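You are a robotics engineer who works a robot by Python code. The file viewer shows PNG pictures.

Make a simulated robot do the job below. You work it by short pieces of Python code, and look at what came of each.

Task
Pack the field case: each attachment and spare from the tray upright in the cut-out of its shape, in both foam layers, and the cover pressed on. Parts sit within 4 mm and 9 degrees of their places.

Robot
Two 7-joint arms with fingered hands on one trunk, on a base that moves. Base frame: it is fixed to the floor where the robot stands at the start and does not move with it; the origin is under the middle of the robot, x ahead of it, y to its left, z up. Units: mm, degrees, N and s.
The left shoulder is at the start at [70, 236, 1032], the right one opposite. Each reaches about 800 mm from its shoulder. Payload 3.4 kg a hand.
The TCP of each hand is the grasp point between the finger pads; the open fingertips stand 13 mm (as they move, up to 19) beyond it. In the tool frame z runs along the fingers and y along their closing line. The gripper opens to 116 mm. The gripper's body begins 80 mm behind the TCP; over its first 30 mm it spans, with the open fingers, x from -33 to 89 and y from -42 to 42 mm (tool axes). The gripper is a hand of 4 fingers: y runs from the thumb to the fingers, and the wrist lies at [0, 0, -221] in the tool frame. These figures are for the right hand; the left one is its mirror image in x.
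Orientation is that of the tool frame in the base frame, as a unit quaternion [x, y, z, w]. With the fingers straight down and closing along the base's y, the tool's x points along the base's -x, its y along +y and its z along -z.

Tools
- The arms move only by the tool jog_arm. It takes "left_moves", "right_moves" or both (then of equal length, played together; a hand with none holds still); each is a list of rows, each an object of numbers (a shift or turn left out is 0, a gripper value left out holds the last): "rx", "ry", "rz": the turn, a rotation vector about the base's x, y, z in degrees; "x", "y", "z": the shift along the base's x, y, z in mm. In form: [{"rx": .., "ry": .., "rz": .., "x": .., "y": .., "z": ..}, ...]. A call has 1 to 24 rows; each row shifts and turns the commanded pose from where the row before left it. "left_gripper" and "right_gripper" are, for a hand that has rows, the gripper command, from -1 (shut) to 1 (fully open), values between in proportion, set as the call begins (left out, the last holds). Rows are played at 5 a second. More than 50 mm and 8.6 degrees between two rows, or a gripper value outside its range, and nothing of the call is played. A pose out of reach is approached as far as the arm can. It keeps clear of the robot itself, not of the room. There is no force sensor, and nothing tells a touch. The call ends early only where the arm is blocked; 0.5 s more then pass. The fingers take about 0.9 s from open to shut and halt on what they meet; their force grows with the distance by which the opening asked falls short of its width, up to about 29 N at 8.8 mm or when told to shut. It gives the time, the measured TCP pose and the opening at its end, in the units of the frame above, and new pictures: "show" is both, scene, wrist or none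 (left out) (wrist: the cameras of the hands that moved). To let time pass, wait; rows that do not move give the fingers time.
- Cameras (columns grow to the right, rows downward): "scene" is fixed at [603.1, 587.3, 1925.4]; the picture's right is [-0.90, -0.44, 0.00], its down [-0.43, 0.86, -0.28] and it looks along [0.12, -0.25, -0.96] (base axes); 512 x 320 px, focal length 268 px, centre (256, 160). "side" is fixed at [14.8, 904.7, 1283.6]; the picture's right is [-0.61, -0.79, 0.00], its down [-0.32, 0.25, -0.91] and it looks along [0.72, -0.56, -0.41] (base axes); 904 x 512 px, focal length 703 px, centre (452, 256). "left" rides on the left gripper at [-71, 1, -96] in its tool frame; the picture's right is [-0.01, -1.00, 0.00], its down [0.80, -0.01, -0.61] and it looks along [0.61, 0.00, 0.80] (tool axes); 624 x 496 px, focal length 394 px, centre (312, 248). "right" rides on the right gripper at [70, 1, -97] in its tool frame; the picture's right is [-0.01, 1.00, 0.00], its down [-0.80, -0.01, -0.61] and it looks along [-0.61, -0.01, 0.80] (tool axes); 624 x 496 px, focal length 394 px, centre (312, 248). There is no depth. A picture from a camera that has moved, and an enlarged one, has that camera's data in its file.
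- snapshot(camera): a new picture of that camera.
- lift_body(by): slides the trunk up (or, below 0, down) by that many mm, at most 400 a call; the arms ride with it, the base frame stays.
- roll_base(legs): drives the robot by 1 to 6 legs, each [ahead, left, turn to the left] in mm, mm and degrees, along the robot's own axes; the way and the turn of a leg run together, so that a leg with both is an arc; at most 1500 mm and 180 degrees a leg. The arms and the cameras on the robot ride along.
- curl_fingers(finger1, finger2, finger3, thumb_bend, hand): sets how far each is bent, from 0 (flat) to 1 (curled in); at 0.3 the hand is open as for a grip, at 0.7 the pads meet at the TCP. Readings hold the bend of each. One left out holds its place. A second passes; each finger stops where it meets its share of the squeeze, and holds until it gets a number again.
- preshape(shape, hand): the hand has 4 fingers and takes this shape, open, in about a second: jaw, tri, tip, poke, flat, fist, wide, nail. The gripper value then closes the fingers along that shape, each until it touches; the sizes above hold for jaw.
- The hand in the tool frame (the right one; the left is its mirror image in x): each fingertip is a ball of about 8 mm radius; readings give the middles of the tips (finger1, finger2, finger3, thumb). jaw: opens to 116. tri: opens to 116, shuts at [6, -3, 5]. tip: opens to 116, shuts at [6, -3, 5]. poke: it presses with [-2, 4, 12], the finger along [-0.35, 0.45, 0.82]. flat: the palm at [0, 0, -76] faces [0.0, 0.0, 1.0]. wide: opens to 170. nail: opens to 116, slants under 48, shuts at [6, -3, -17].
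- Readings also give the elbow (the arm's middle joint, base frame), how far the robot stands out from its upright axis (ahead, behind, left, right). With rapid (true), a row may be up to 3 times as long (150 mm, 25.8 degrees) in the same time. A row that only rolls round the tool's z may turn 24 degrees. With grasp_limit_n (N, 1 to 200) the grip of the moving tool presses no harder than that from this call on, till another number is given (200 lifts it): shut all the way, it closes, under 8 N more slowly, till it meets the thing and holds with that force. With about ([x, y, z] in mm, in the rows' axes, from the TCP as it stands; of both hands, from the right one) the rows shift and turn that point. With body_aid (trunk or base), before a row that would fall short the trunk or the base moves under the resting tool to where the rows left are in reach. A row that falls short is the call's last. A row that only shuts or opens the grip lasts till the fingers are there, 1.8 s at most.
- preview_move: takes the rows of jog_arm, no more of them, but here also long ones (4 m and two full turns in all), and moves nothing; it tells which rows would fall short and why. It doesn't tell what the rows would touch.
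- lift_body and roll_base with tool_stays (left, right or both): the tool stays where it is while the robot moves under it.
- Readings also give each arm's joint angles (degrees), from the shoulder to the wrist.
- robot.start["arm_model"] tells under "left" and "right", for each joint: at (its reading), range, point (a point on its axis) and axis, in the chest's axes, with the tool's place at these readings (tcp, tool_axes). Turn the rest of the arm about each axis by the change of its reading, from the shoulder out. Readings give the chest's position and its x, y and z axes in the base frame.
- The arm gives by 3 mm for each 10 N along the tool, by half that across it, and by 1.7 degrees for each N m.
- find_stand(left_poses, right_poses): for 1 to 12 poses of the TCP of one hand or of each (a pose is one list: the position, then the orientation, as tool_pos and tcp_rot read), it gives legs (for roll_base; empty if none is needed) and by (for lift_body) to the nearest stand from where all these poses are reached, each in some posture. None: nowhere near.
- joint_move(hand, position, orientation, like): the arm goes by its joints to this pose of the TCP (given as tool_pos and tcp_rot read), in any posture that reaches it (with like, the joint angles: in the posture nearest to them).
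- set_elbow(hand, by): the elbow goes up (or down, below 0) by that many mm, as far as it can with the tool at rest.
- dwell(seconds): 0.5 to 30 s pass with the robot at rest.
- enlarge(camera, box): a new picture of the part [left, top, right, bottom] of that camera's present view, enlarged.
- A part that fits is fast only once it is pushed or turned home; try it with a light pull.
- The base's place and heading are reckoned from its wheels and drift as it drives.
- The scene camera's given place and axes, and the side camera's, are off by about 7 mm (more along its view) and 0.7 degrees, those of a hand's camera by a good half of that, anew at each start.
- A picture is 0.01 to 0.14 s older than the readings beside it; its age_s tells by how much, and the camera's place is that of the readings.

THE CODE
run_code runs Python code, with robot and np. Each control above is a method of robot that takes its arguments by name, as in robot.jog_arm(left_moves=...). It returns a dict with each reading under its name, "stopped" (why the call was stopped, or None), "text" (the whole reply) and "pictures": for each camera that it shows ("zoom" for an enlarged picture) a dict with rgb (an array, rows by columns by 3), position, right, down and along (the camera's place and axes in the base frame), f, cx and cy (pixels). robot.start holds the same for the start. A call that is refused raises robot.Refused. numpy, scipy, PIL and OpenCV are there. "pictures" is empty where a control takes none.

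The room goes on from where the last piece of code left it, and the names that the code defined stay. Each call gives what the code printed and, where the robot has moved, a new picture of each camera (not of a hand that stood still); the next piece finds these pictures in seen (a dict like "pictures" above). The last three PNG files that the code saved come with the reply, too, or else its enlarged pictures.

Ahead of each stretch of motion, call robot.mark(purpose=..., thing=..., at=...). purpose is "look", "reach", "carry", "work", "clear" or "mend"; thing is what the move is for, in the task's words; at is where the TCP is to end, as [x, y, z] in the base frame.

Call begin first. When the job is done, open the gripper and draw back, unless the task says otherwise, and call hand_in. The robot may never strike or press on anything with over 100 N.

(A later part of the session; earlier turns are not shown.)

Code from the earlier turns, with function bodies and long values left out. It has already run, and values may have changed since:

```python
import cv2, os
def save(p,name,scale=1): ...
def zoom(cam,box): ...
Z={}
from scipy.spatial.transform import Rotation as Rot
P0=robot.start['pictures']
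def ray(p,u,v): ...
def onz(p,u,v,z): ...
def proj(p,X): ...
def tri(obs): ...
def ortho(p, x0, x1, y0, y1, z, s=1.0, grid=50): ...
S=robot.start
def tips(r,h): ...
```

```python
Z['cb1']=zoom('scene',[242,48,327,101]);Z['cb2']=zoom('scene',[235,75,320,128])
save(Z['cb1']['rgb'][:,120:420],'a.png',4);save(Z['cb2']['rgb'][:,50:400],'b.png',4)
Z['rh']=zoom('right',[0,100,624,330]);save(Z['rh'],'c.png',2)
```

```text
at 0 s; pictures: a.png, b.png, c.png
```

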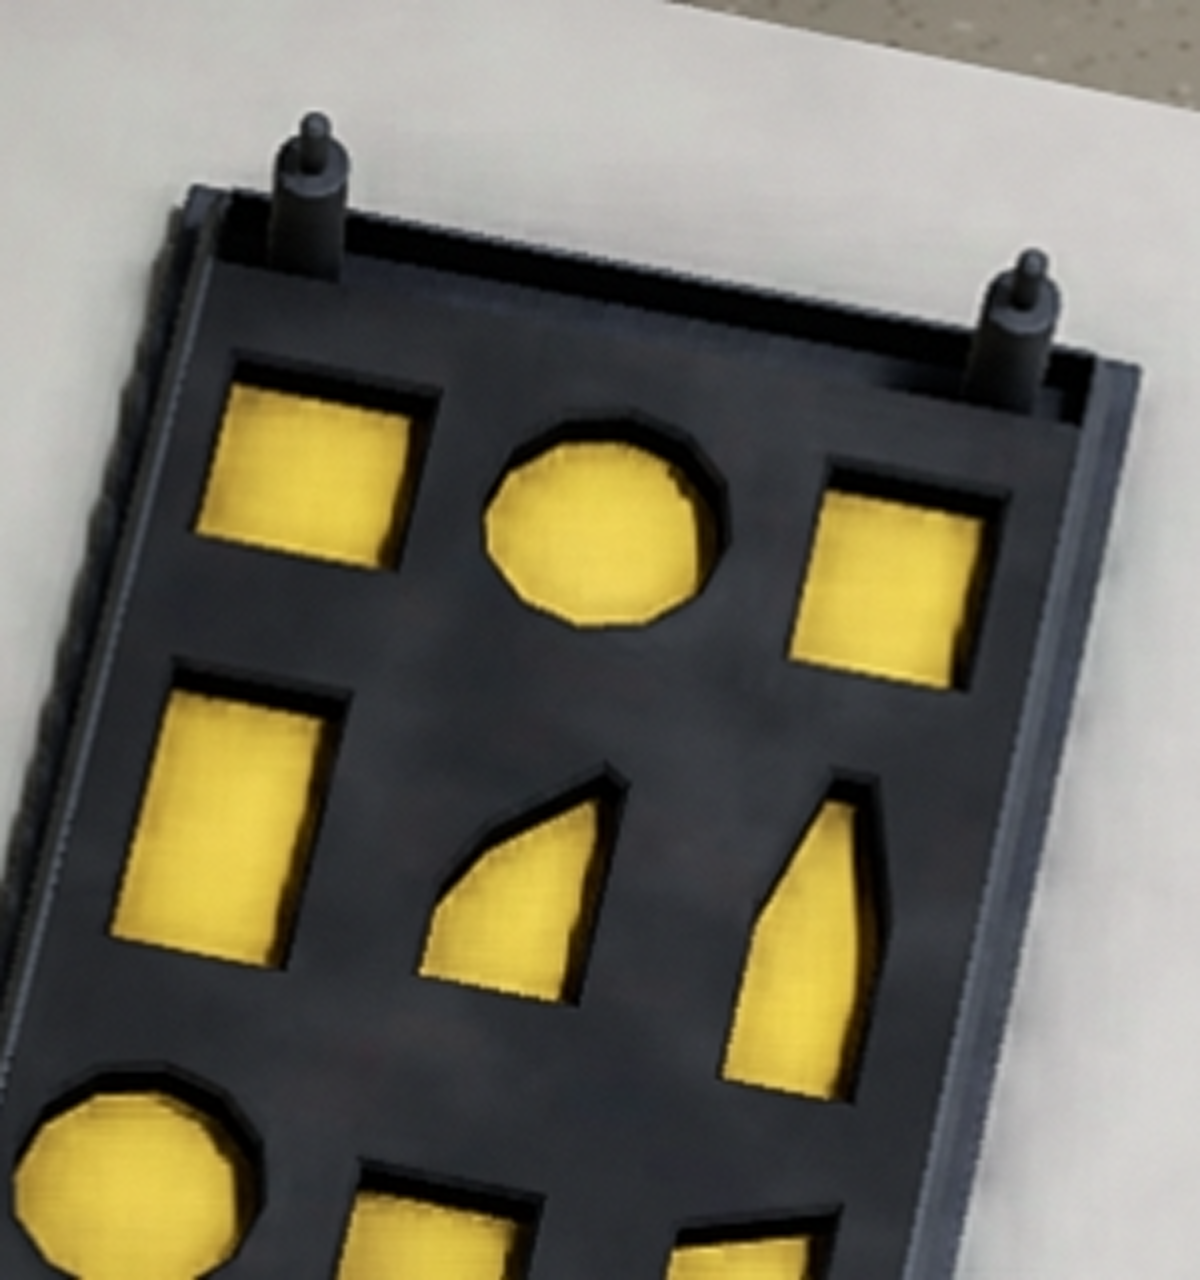

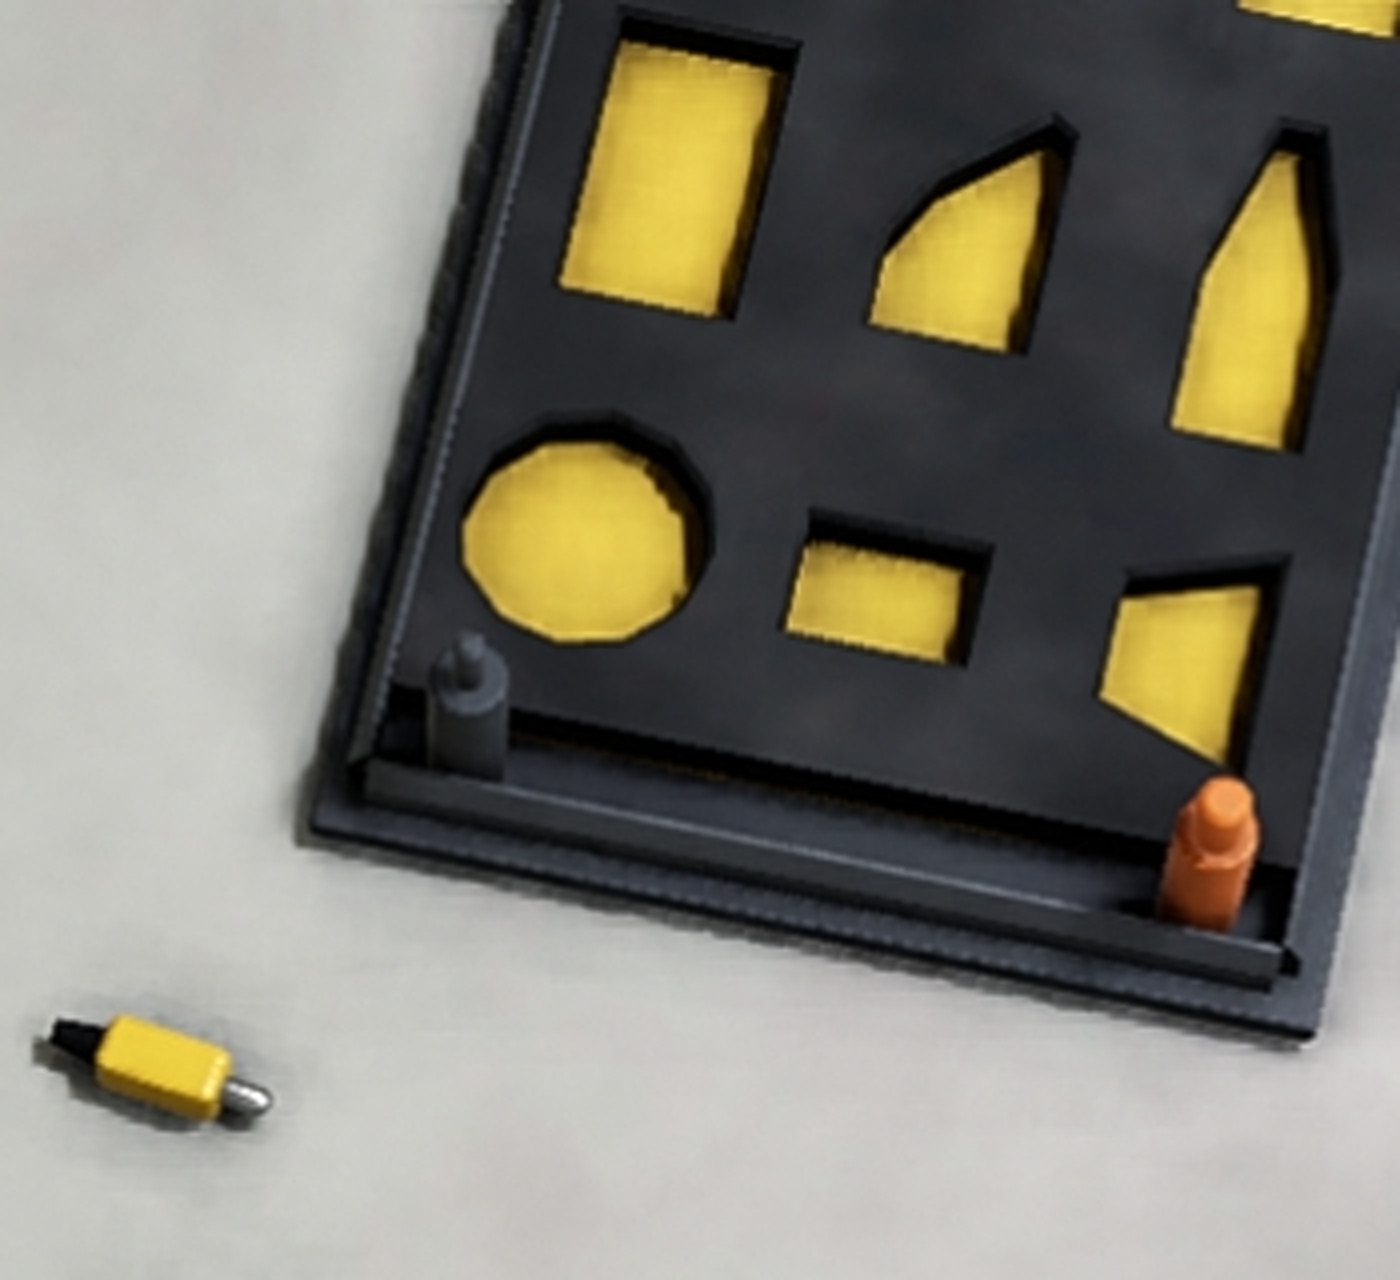

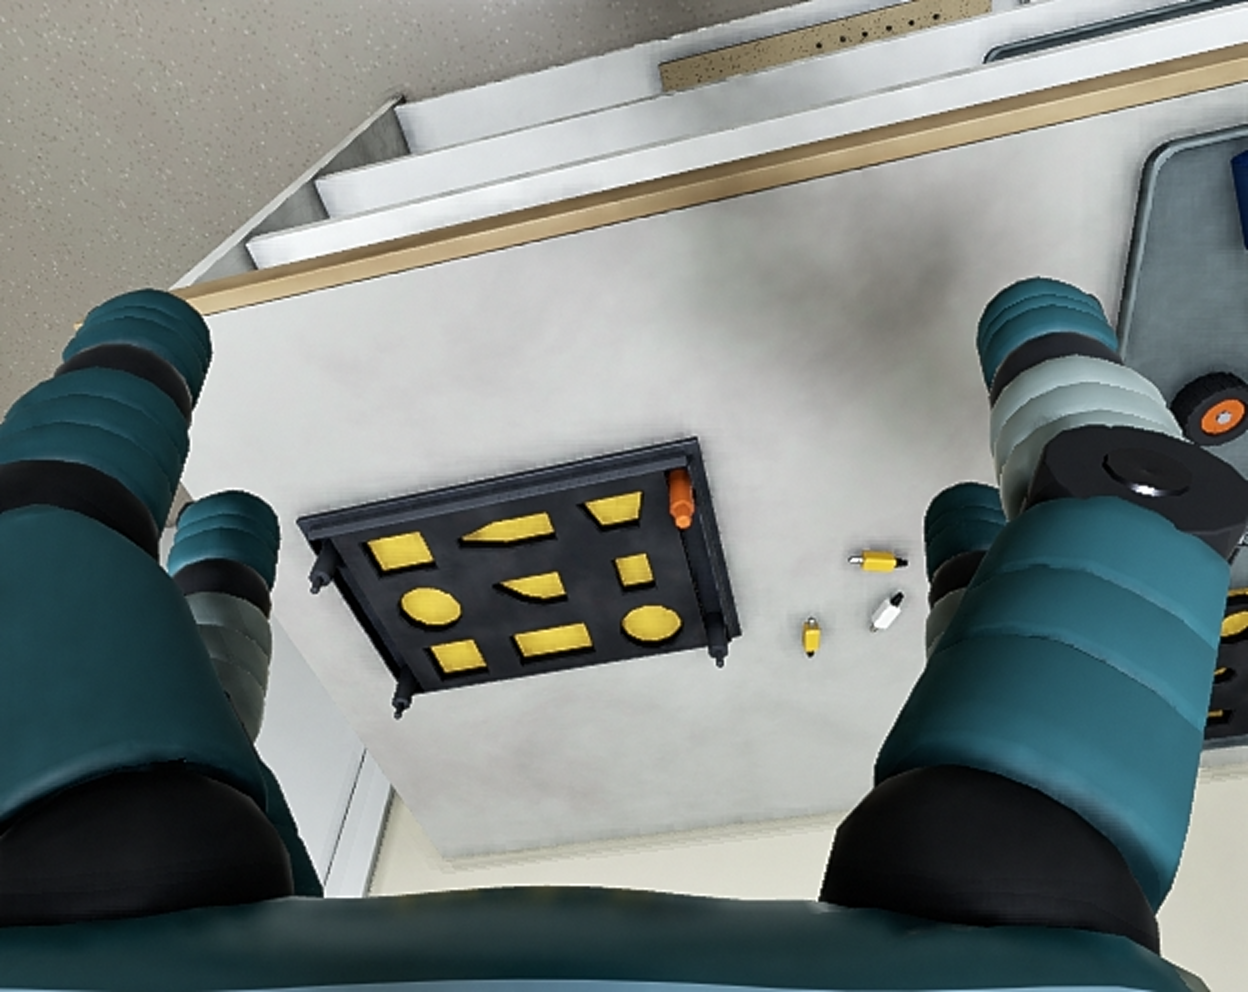

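```python
from scipy.optimize import least_squares
CAL={c:np.zeros(6) for c in ('scene','side','right','left')}
def cor(p,c,cal=None):
    e=(cal or CAL)[c]
    R=np.array([p['right'],p['down'],p['along']]).T
    U,_,Vt=np.linalg.svd(R);R=U@Vt
    R2=R@Rot.from_rotvec(np.radians(e[:3])).as_matrix()
    q=dict(p);q.update(position=np.array(p['position'])+R@e[3:],right=R2[:,0],down=R2[:,1],along=R2[:,2]);return q
# obs: (point, pic, cam, u, v, sigma_px)
O=[]
def ob(n,k,c,u,v,s=1.0,sc=1,ox=0): O.append((n,Z[k] if isinstance(k,str) else k,c,u/sc+ox,v/sc,s))
ob('pO','rc','right',1048,366,1,2);ob('pO','sb','side',491,305,2);ob('pO','cb2','scene',1226,803,1,4,50)
ob('pB','rc','right',1145,738,.7,2);ob('pB','sb','side',182,226,1);ob('pB','cb2','scene',470,647,.7,4,50)
ob('pC','rc','right',308,872,.7,2);ob('pC','sb','side',479.5,79,1);ob('pC','cb1','scene',316,128,.5,4,120)
ob('pD','rc','right',91,547,.7,2);ob('pD','sb','side',765,139,1);ob('pD','cb1','scene',1033,266,.5,4,120)
ob('wA','c1','scene',507,246,.5,2);ob('wA','s2','side',277,106,1);ob('wA','rh','right',1224,418,.5,2)
ob('wB','c1','scene',638,502,.5,2);ob('wB','s2','side',287,284,1)
ob('id','c1','scene',665,350,.5,2);ob('id','s2','side',398,207,1)
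ob('sA','c2','scene',484,73,.5,2);ob('sA','s1','side',225,101,1)
ob('sB','c1','scene',364,436,.5,2);ob('sB','s2','side',28,174,1)
ob('hF','c3','scene',271,55,.7,2);ob('hF','s3','side',457,84,1)
ob('hO','c3','scene',662,161,.7,2);ob('hO','s3','side',652,206,1)
ob('rt','c3','scene',288,207,1.5,2);ob('rt','s3','side',371,148,2)
ob('c0','rc','right',1086,153,1.5,2);ob('c0','sb','side',521,449,3);ob('c0','cb2','scene',1312,1030,1.5,4,50)
KN={}
for i,t in enumerate(tips(S,'left')):KN['L%d'%i]=t
for i,t in enumerate(tips(S,'right')):KN['R%d'%i]=t
for n,(u,v) in zip(['L0','L1','L2','L3'],[(221,400),(332,430),(672,350),(560,327)]):ob(n,'fl','side',u,v,3)
for n,(u,v) in zip(['R0','R1','R2','R3'],[(370,398),(204,375),(511,314),(674,333)]):ob(n,'fr','side',u,v,3)
ob('R0','t1','scene',321,523,1.5,2);ob('R1','t1','scene',189,466,1.5,2);ob('R2','t1','scene',352,78,2,2)
ob('L0','t2','scene',251,548,1.5,2);ob('L1','t2','scene',393,615,2,2);ob('L3','t2','scene',449,64,2,2)
def BA(O,KN,cal0=None):
    names=sorted({o[0] for o in O});cams=list(CAL)
    X0=[]
    for n in names:
        X0.append(KN[n] if n in KN else tri([(cor(o[1],o[2]),o[3],o[4]) for o in O if o[0]==n])[0])
    x0=np.concatenate([CAL[c] for c in cams]+X0)
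    def f(x):
        cal={c:x[6*i:6*i+6] for i,c in enumerate(cams)};X=dict(zip(names,x[24:].reshape(-1,3)))
        r=[];cache={}
        for n,p,c,u,v,s in O:
            if id(p) not in cache: cache[id(p)]=cor(p,c,cal)
            r+=list((proj(cache[id(p)],X[n])-[u,v])/s)
        for c in cams:
            k=1 if c in('scene','side') else .55
            r+=list(cal[c]/(k*np.array([.5,.5,.5,5,5,8])))
        for n in names:
            if n in KN:r+=list((X[n]-KN[n])/0.8)
        return np.array(r)
    s=least_squares(f,x0)
    cal={c:s.x[6*i:6*i+6] for i,c in enumerate(cams)};X=dict(zip(names,s.x[24:].reshape(-1,3)))
    cov=np.linalg.inv(s.jac.T@s.jac);sd=np.sqrt(np.diag(cov))
    return cal,X,s,dict(zip(names,sd[24:].reshape(-1,3)))
cal,X,s,sd=BA(O,KN)
np.set_printoptions(precision=2)
print(cal,s.cost*2,len(s.fun)-len(s.x))
for n in X:print(n,X[n],sd[n])
print([(o[0],o[2],s.fun[2*i:2*i+2].round(1)) for i,o in enumerate(O) if np.abs(s.fun[2*i:2*i+2]).max()>1.3])
CAL.update(cal)
```

```text
{'scene': array([-0.67, -0.69,  0.43, -1.25,  1.33,  0.75]), 'side': array([ 0.24,  0.04,  0.01, -0.54, -0.56,  1.36]), 'right': array([ 0.05,  0.02,  0.36, -0.7 ,  1.18, -4.97]), 'left': array([ 0.,  0.,  0., -0.,  0.,  0.])} 23.427455468358456 53
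L0 [ 461.21  442.27 1128.87] [0.6  0.63 0.63]
L1 [ 424.28  442.18 1128.7 ] [0.61 0.64 0.63]
L2 [ 424.11  309.61 1129.55] [0.67 0.73 0.61]
L3 [ 462.15  309.41 1129.52] [0.59 0.63 0.61]
R0 [ 438.38   73.75 1136.79] [0.52 0.65 0.55]
R1 [ 475.83   73.09 1137.01] [0.54 0.64 0.55]
R2 [ 476.13  -58.85 1136.93] [0.6  0.71 0.6 ]
R3 [ 437.8   -58.12 1137.06] [0.63 0.77 0.61]
c0 [672.35  55.04 805.2 ] [1.67 1.68 2.1 ]
hF [928.7  713.05 809.96] [2.22 2.02 2.92]
hO [791.59 684.56 810.46] [1.86 1.81 2.43]
id [576.79 390.07 822.11] [1.35 1.21 1.58]
pB [839.48  75.4  852.62] [1.77 1.67 2.16]
pC [ 896.84 -174.67  852.47] [2.21 2.57 2.49]
pD [ 759.76 -205.96  852.82] [1.84 2.51 2.16]
pO [702.46  43.52 852.77] [1.52 1.61 1.88]
rt [898.   753.71 809.94] [2.4  2.15 3.01]
sA [949.19 406.15 820.19] [2.19 1.62 2.8 ]
sB [666.62 470.76 821.53] [1.48 1.32 1.85]
wA [649.13 380.35 823.36] [1.42 1.24 1.76]
wB [562.1  447.77 823.74] [1.36 1.23 1.58]
[]
at 0 s; pictures: none, as the robot has not moved
```

```python
sc=cor(P0['scene'],'scene');sdc=cor(P0['side'],'side')
C=lambda k,c:cor(Z[k],c)
print('corner',tri([(sc,344.5,59),(C('sh','side'),692,1)]))
rh=C('rh','right')
# table top front edge in right cam and scene cam
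for z in (795,798,801):
    a=onz(rh,215/2,313/2,z);b=onz(rh,1240/2,82/2,z);c=onz(C('t2','scene'),82/2,639/2,z);d=onz(C('t2','scene'),208/2,2/2,z)
    e=onz(C('sh','side'),102,510,z);f_=onz(C('sh','side'),676,3,z)
    t=(c-a)[:2];ang=np.degrees(np.arctan2(-t[0],t[1]));n=np.array([np.cos(np.radians(ang)),np.sin(np.radians(ang))])
    print(z,ang,[round(p[:2]@n,1) for p in (a,b,c,d,e,f_)])
# side panel foot, shelves
print('foot',onz(rh,398/2,97/2,0))
print('shelf1',tri([(rh,250/2,240/2),(C('sh','side'),627,172)]))
print('shelf2',tri([(rh,317/2,178/2),(C('sh','side'),600,311)]))
lb=C('lb','left');bs=C('bs','scene');t2=C('t2','scene')
print('estop',tri([(lb,215,180),(t2,675/2,415/2)]))
save(ortho(lb,-350,350,-350,350,170,1.0,50),'a.png')
save(ortho(bs,-350,350,-350,350,170,1.0,50),'b.png')
```

```text
corner (array([ 593.49, -332.27,  796.18]), [1.8, 1.8])
795 11.911927220676011 [np.float64(521.4), np.float64(522.2), np.float64(521.4), np.float64(520.8), np.float64(523.7), np.float64(522.6)]
798 11.790321551676238 [np.float64(521.2), np.float64(520.8), np.float64(521.2), np.float64(521.1), np.float64(520.6), np.float64(521.6)]
801 11.668149882620845 [np.float64(521.0), np.float64(519.4), np.float64(521.0), np.float64(521.4), np.float64(517.6), np.float64(520.5)]
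foot [ 610.72 -314.73    0.  ]
shelf1 (array([ 606.35, -298.28,  602.32]), [0.6, 0.6])
shelf2 (array([ 606.95, -299.69,  421.05]), [0.2, 0.2])
estop (array([117.32, 104.48, 191.94]), [1.9, 1.9])
at 0 s; pictures: a.png, b.png
```

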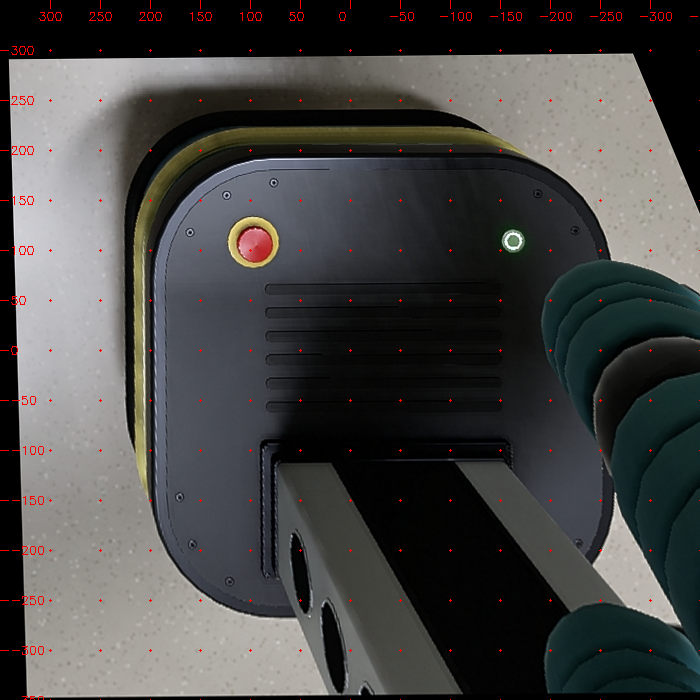

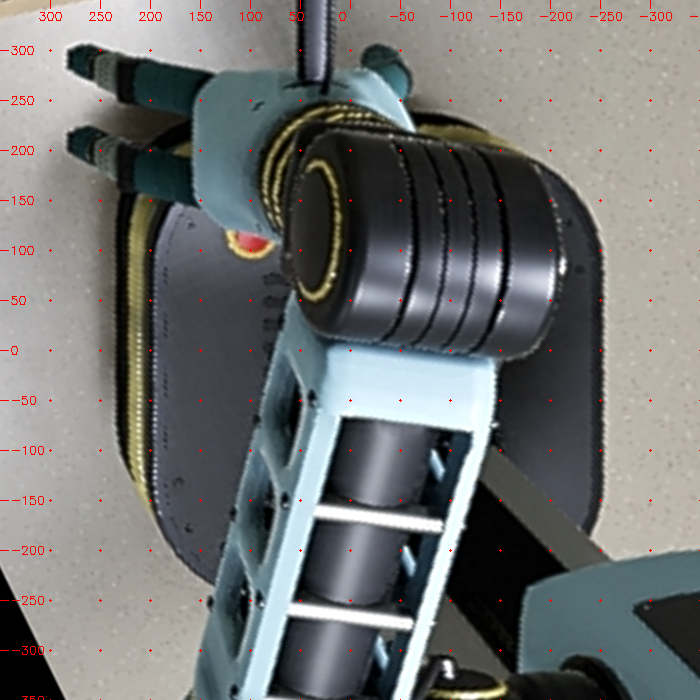

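```python
Z['sb1']=zoom('side',[510,175,660,260]);Z['sb2']=zoom('side',[560,172,710,257])
save(Z['sb1'],'a.png',1.6);save(Z['sb2'],'b.png',1.6)
Z['rc1']=zoom('right',[230,210,380,330]);save(Z['rc1'],'c.png',2)
```

```text
at 0 s; pictures: a.png, b.png, c.png
```

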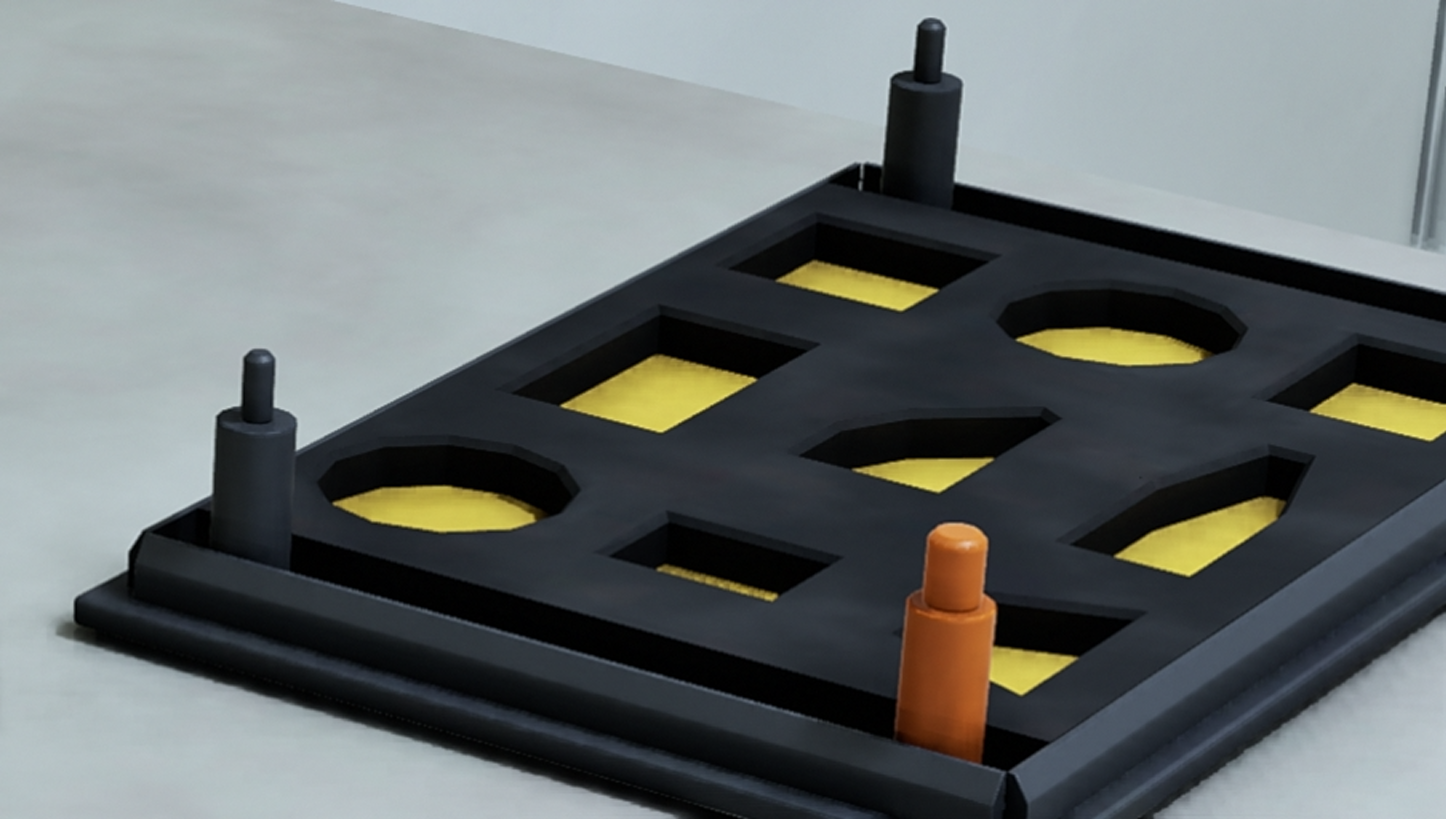

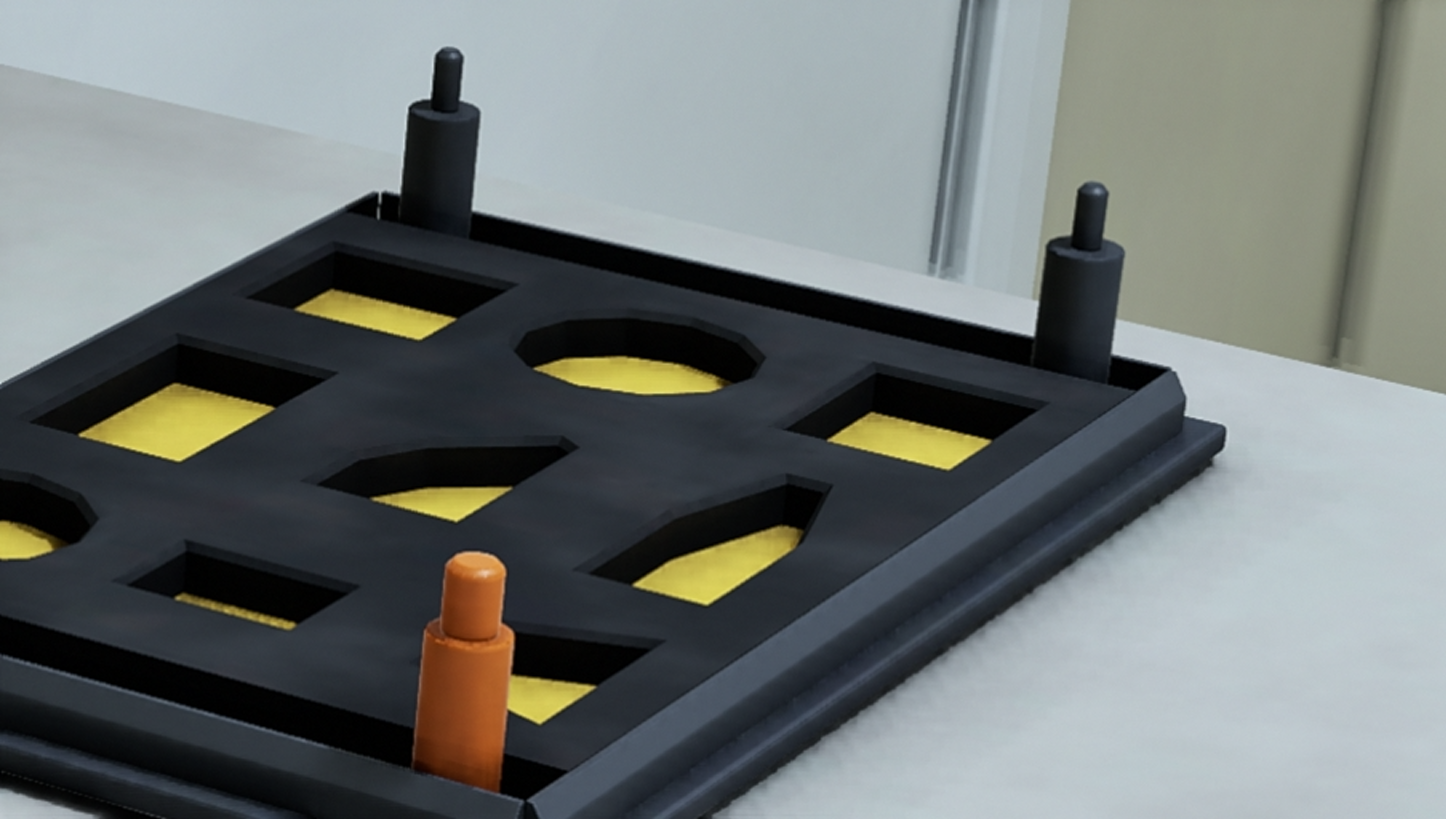

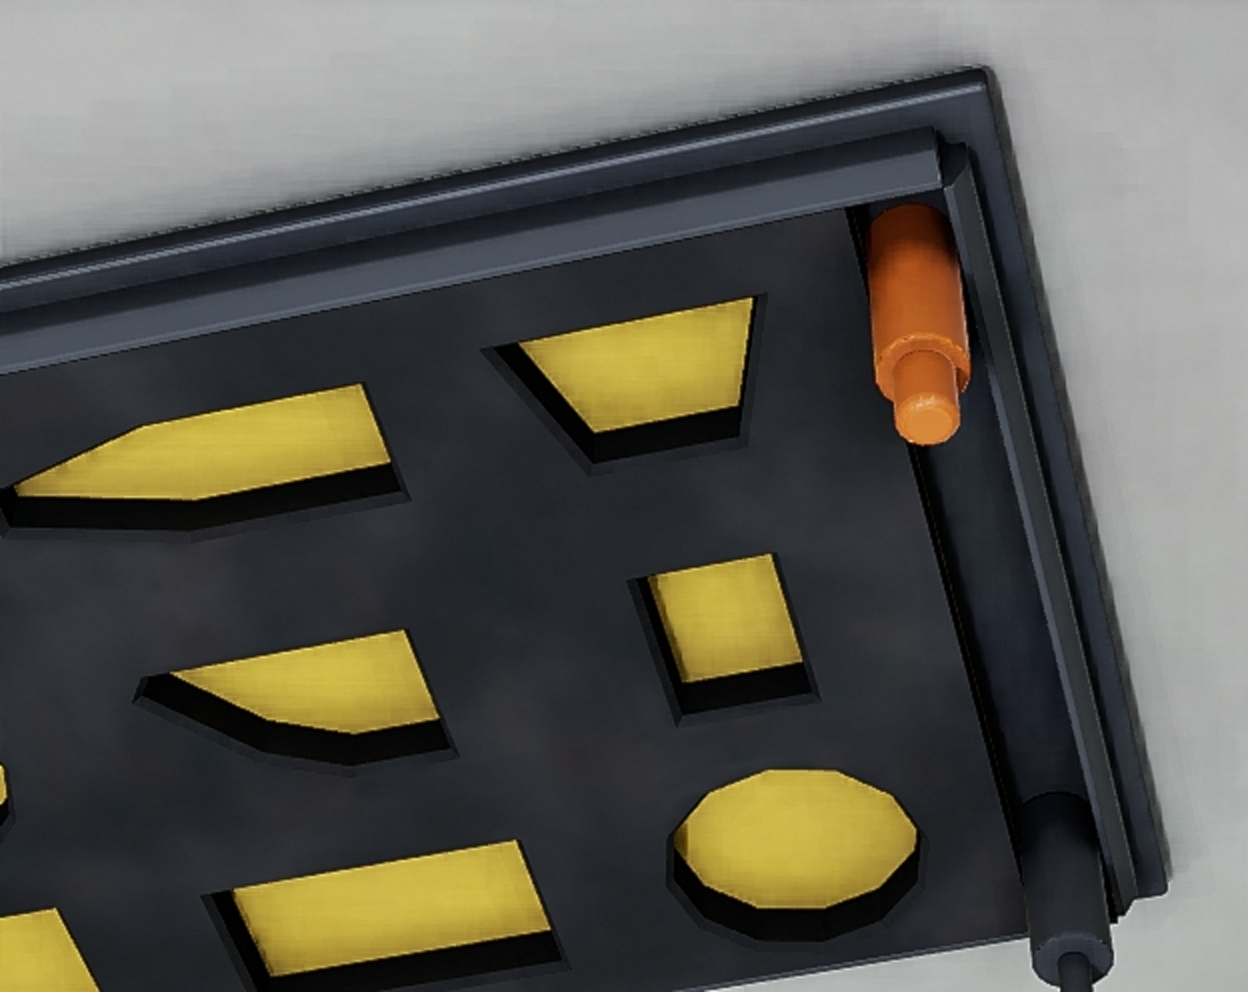

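```python
sb1=C('sb1','side');sb2=C('sb2','side');rc1=C('rc1','right');rc=C('rc','right');cb1=C('cb1','scene');cb2=C('cb2','scene')
F,_=tri([(sb1,657/1.6,353/1.6),(rc1,272/2,977/2),(cb2,622/4+50,41/4)]);print('floor',F,_)
def zat(p,xy,u,v):
    o,d=ray(p,u,v);t=((np.array(xy[:2])-o[:2])@d[:2])/(d[:2]@d[:2]);return (o+t*d)[2]
print('walltop',zat(sb1,F,660/1.6,315/1.6))
print('rim',tri([(sb1,840/1.6,558/1.6),(rc1,627/2,580/2),(cb2,995/4+50,543/4)]))
print('rim',tri([(sb1,1145/1.6,613/1.6),(rc1,481/2,348/2),(cb2,1295/4+50,552/4)]))
print('shoulder',zat(sb1,X['pB'],257/1.6,418/1.6),'tip',zat(sb1,X['pB'],258/1.6,350/1.6))
print('wall top corner',tri([(sb2,527/1.6,800/1.6),(rc1,946/2,190/2)]))
class Fr:
    def __init__(s,o,a): s.o=np.array([o[0],o[1],0.]);s.a=a;s.R=Rot.from_euler('z',a,degrees=True).as_matrix()
    def w(s,p): return np.asarray(p,float)@s.R.T+s.o
    def l(s,p): return (np.asarray(p,float)-s.o)@s.R
def orth(p,F,x0,x1,y0,y1,z,s=4,grid=10,gain=1.0,lab=2):
    xs=x1-(np.arange(int((x1-x0)*s))+.5)/s;ys=y1-(np.arange(int((y1-y0)*s))+.5)/s
    Xg,Yg=np.meshgrid(xs,ys,indexing='ij')
    uv=proj(p,F.w(np.stack([Xg,Yg,np.full_like(Xg,z)],-1))).astype(np.float32)
    im=cv2.remap(p['rgb'],uv[...,0]-0.5,uv[...,1]-0.5,cv2.INTER_CUBIC)
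    if gain!=1: im=(255*(im/255.)**(1/gain)).astype(np.uint8)
    im=np.ascontiguousarray(im)
    if grid:
        for x in np.arange(np.ceil(x0/grid)*grid,x1,grid):
            r=int(round((x1-x)*s-.5))
            if round(x/grid)%lab==0: cv2.putText(im,str(int(x)),(2,r+4),0,0.4,(255,0,0),1)
            for y in np.arange(np.ceil(y0/grid)*grid,y1,grid):
                c=int(round((y1-y)*s-.5)); cv2.circle(im,(c,r),1,(255,0,0),-1)
        for y in np.arange(np.ceil(y0/grid)*grid,y1,grid):
            c=int(round((y1-y)*s-.5))
            if round(y/grid)%lab==0: cv2.putText(im,str(int(y)),(c-12,12),0,0.4,(255,0,0),1)
    return im
pc=np.mean([X[k] for k in('pO','pB','pC','pD')],0);CASE=Fr(pc,13.0)
print(pc,[CASE.l(X[k]) for k in('pO','pB','pC','pD')])
```

```text
floor [879.43 -77.44 808.75] [0.2, 0.4, 0.3]
walltop 816.6925087380014
rim (array([767.09,  -4.44, 818.08]), [0.3, 0.2, 0.3])
rim (array([715.29, -27.24, 818.29]), [0.5, 0.2, 0.4])
shoulder 842.2981249321856 tip 855.4895301755914
wall top corner (array([683.93,  48.  , 818.81]), [0.3, 0.3])
[799.64 -65.43 852.67] [array([-70.18, 128.02, 852.77]), array([ 70.5 , 128.25, 852.62]), array([  70.14, -128.31,  852.47]), array([ -70.46, -127.96,  852.82])]
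at 0 s; pictures: none, as the robot has not moved
```

```python
save(orth(rc,CASE,-100,100,-150,150,817,4.5,10,1.8),'a.png')
save(orth(cb2,CASE,-100,100,-150,150,817,4.5,10,1.8),'b.png')
save(orth(sb2,CASE,-100,100,-150,150,817,4.5,10,1.8),'c.png')
```

```text
at 0 s; pictures: a.png, b.png, c.png
```

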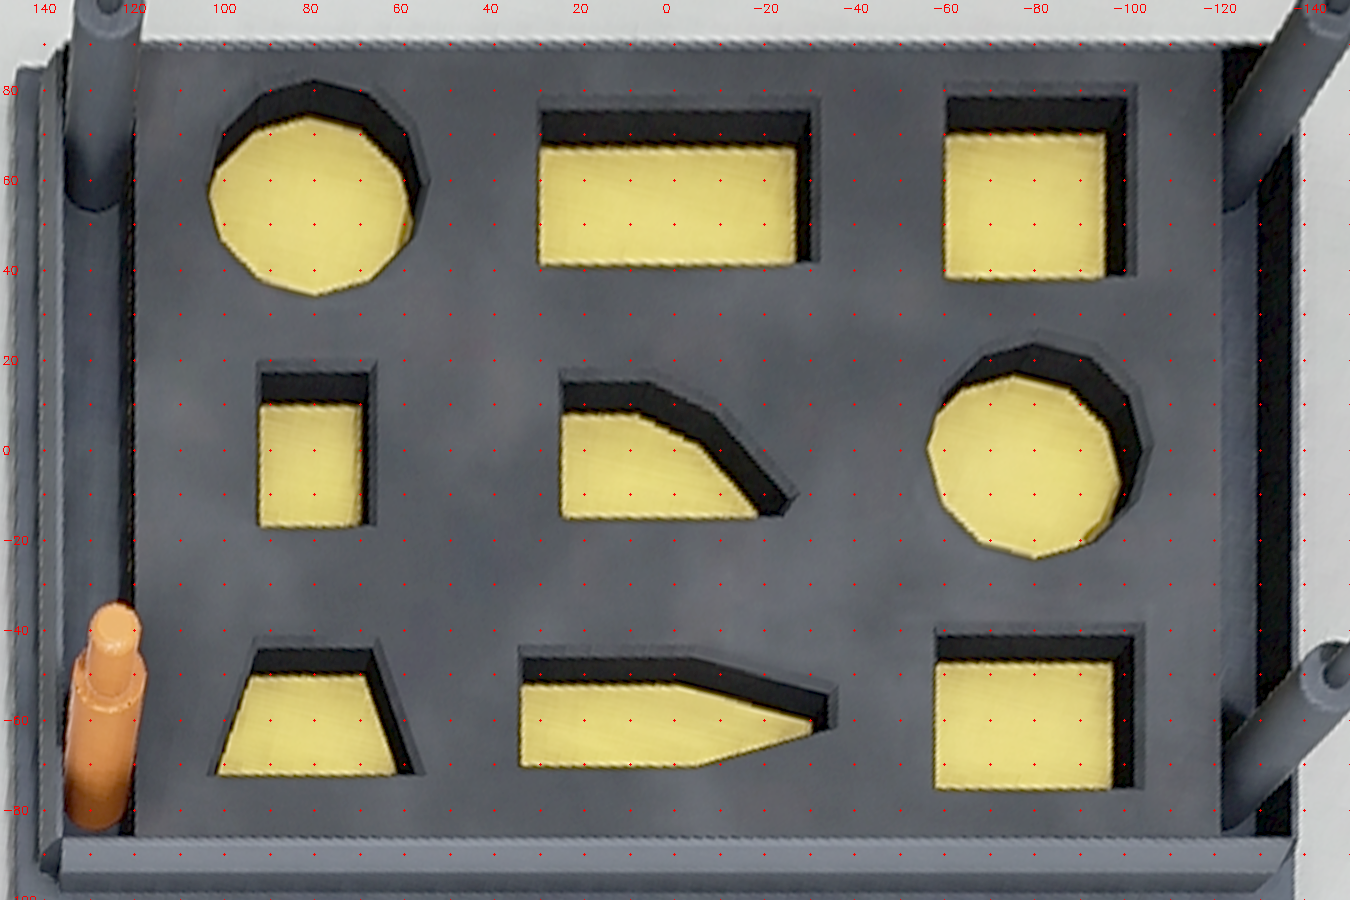

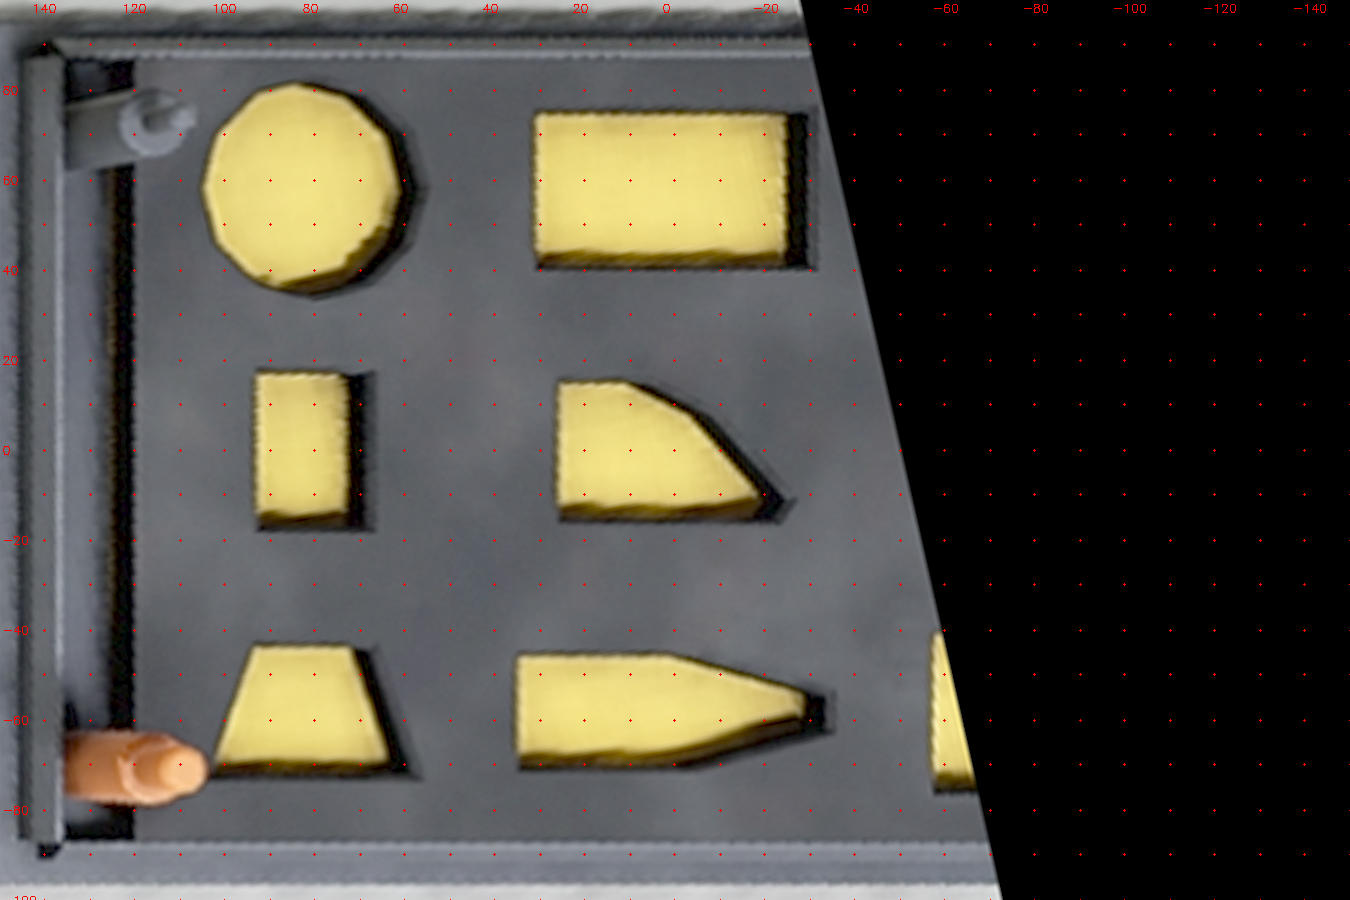

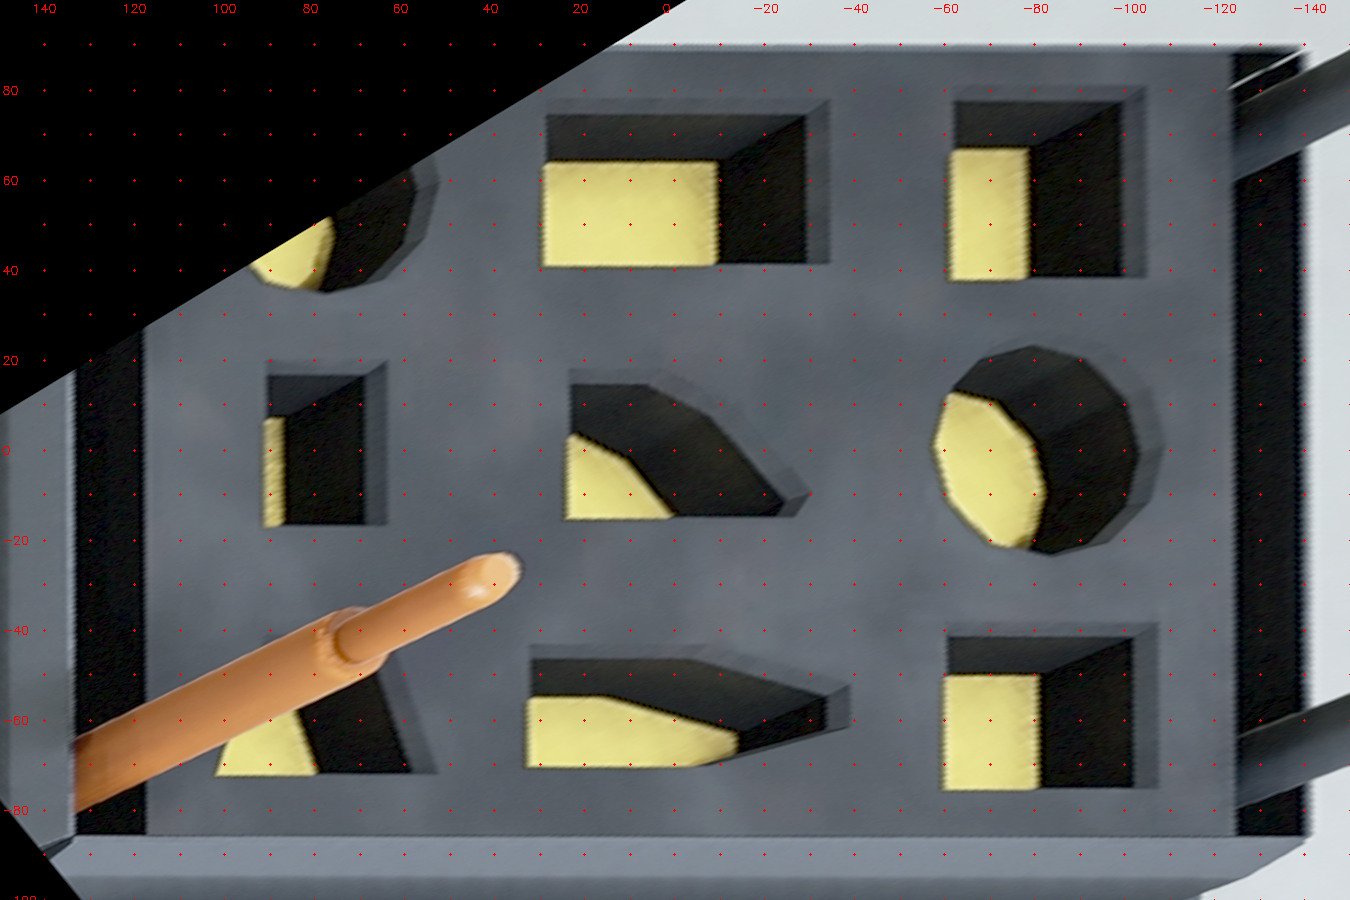

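```python
Z['p1']=zoom('side',[350,265,500,350]);Z['p2']=zoom('side',[440,335,590,420]);Z['p3']=zoom('side',[70,312,220,397])
for k,n in (('p1','a'),('p2','b'),('p3','c')): save((255*(Z[k]['rgb']/255.)**(1/1.4)).astype(np.uint8),n+'.png',1.6)
```

```text
at 0 s; pictures: a.png, b.png, c.png
```

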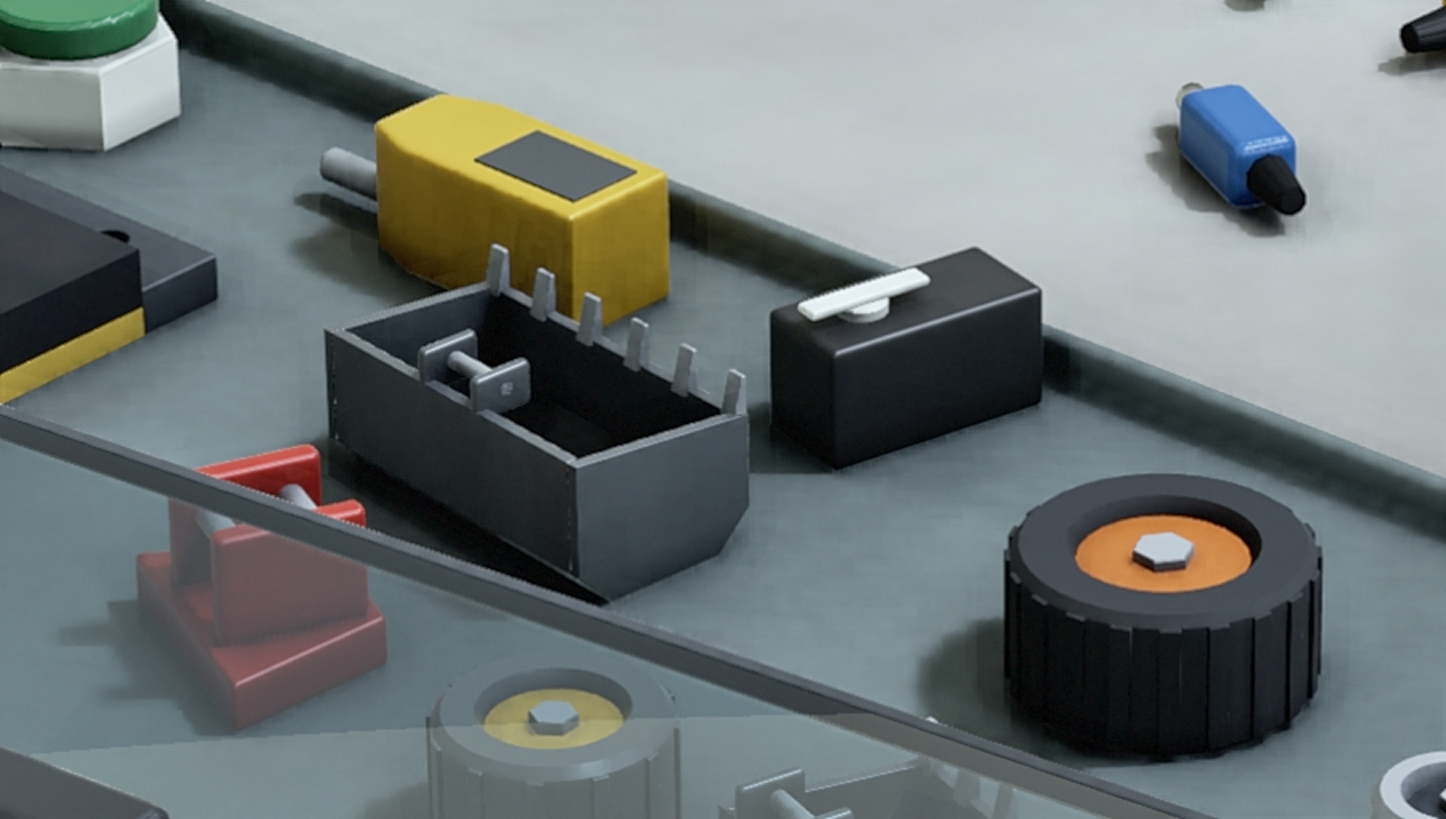

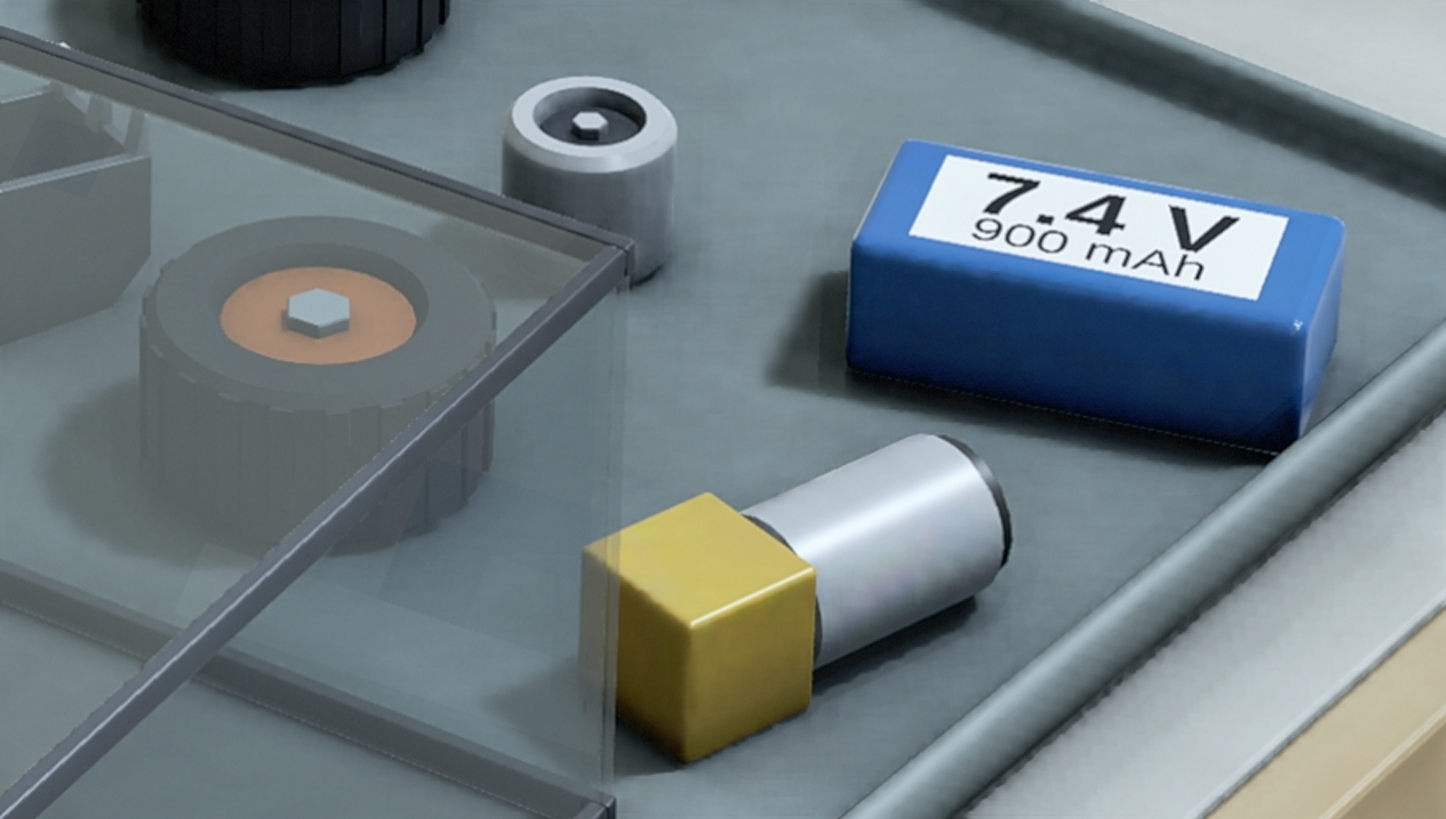

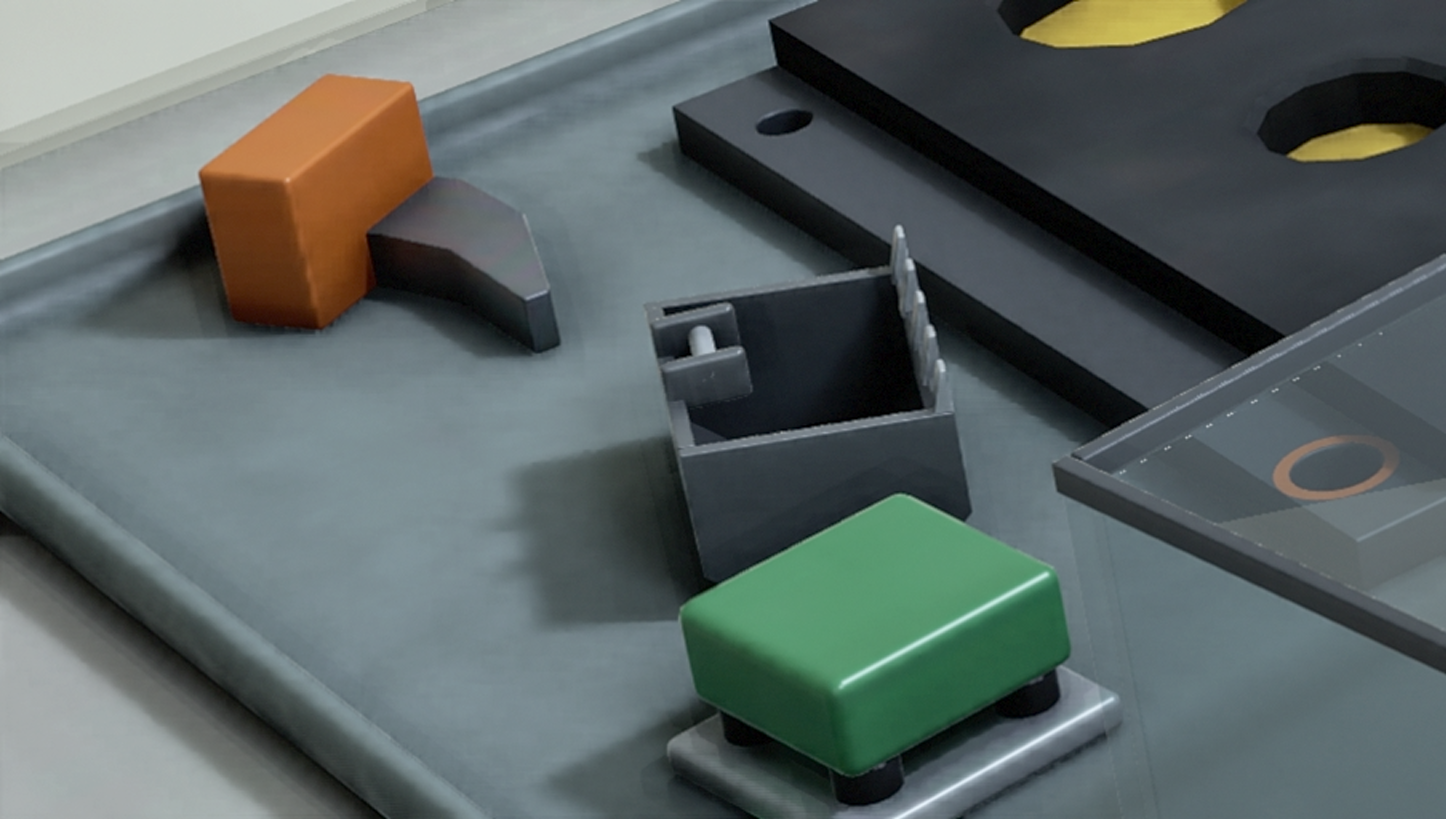

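```python
TAB=Fr([0,0],11.8)
Z['d1']=zoom('scene',[232,160,317,213]);Z['d2']=zoom('scene',[195,148,280,201]);Z['d3']=zoom('scene',[240,172,325,225]);Z['d4']=zoom('scene',[152,222,237,275])
save(orth(C('d3','scene'),TAB,545,785,180,360,821,5,10,1.4),'a.png')
save(orth(C('d2','scene'),TAB,770,1045,160,345,821,5,10,1.4),'b.png')
save(orth(C('d4','scene'),TAB,800,1100,505,625,821,4.5,10,1.4),'c.png')
```

```text
at 0 s; pictures: a.png, b.png, c.png
```

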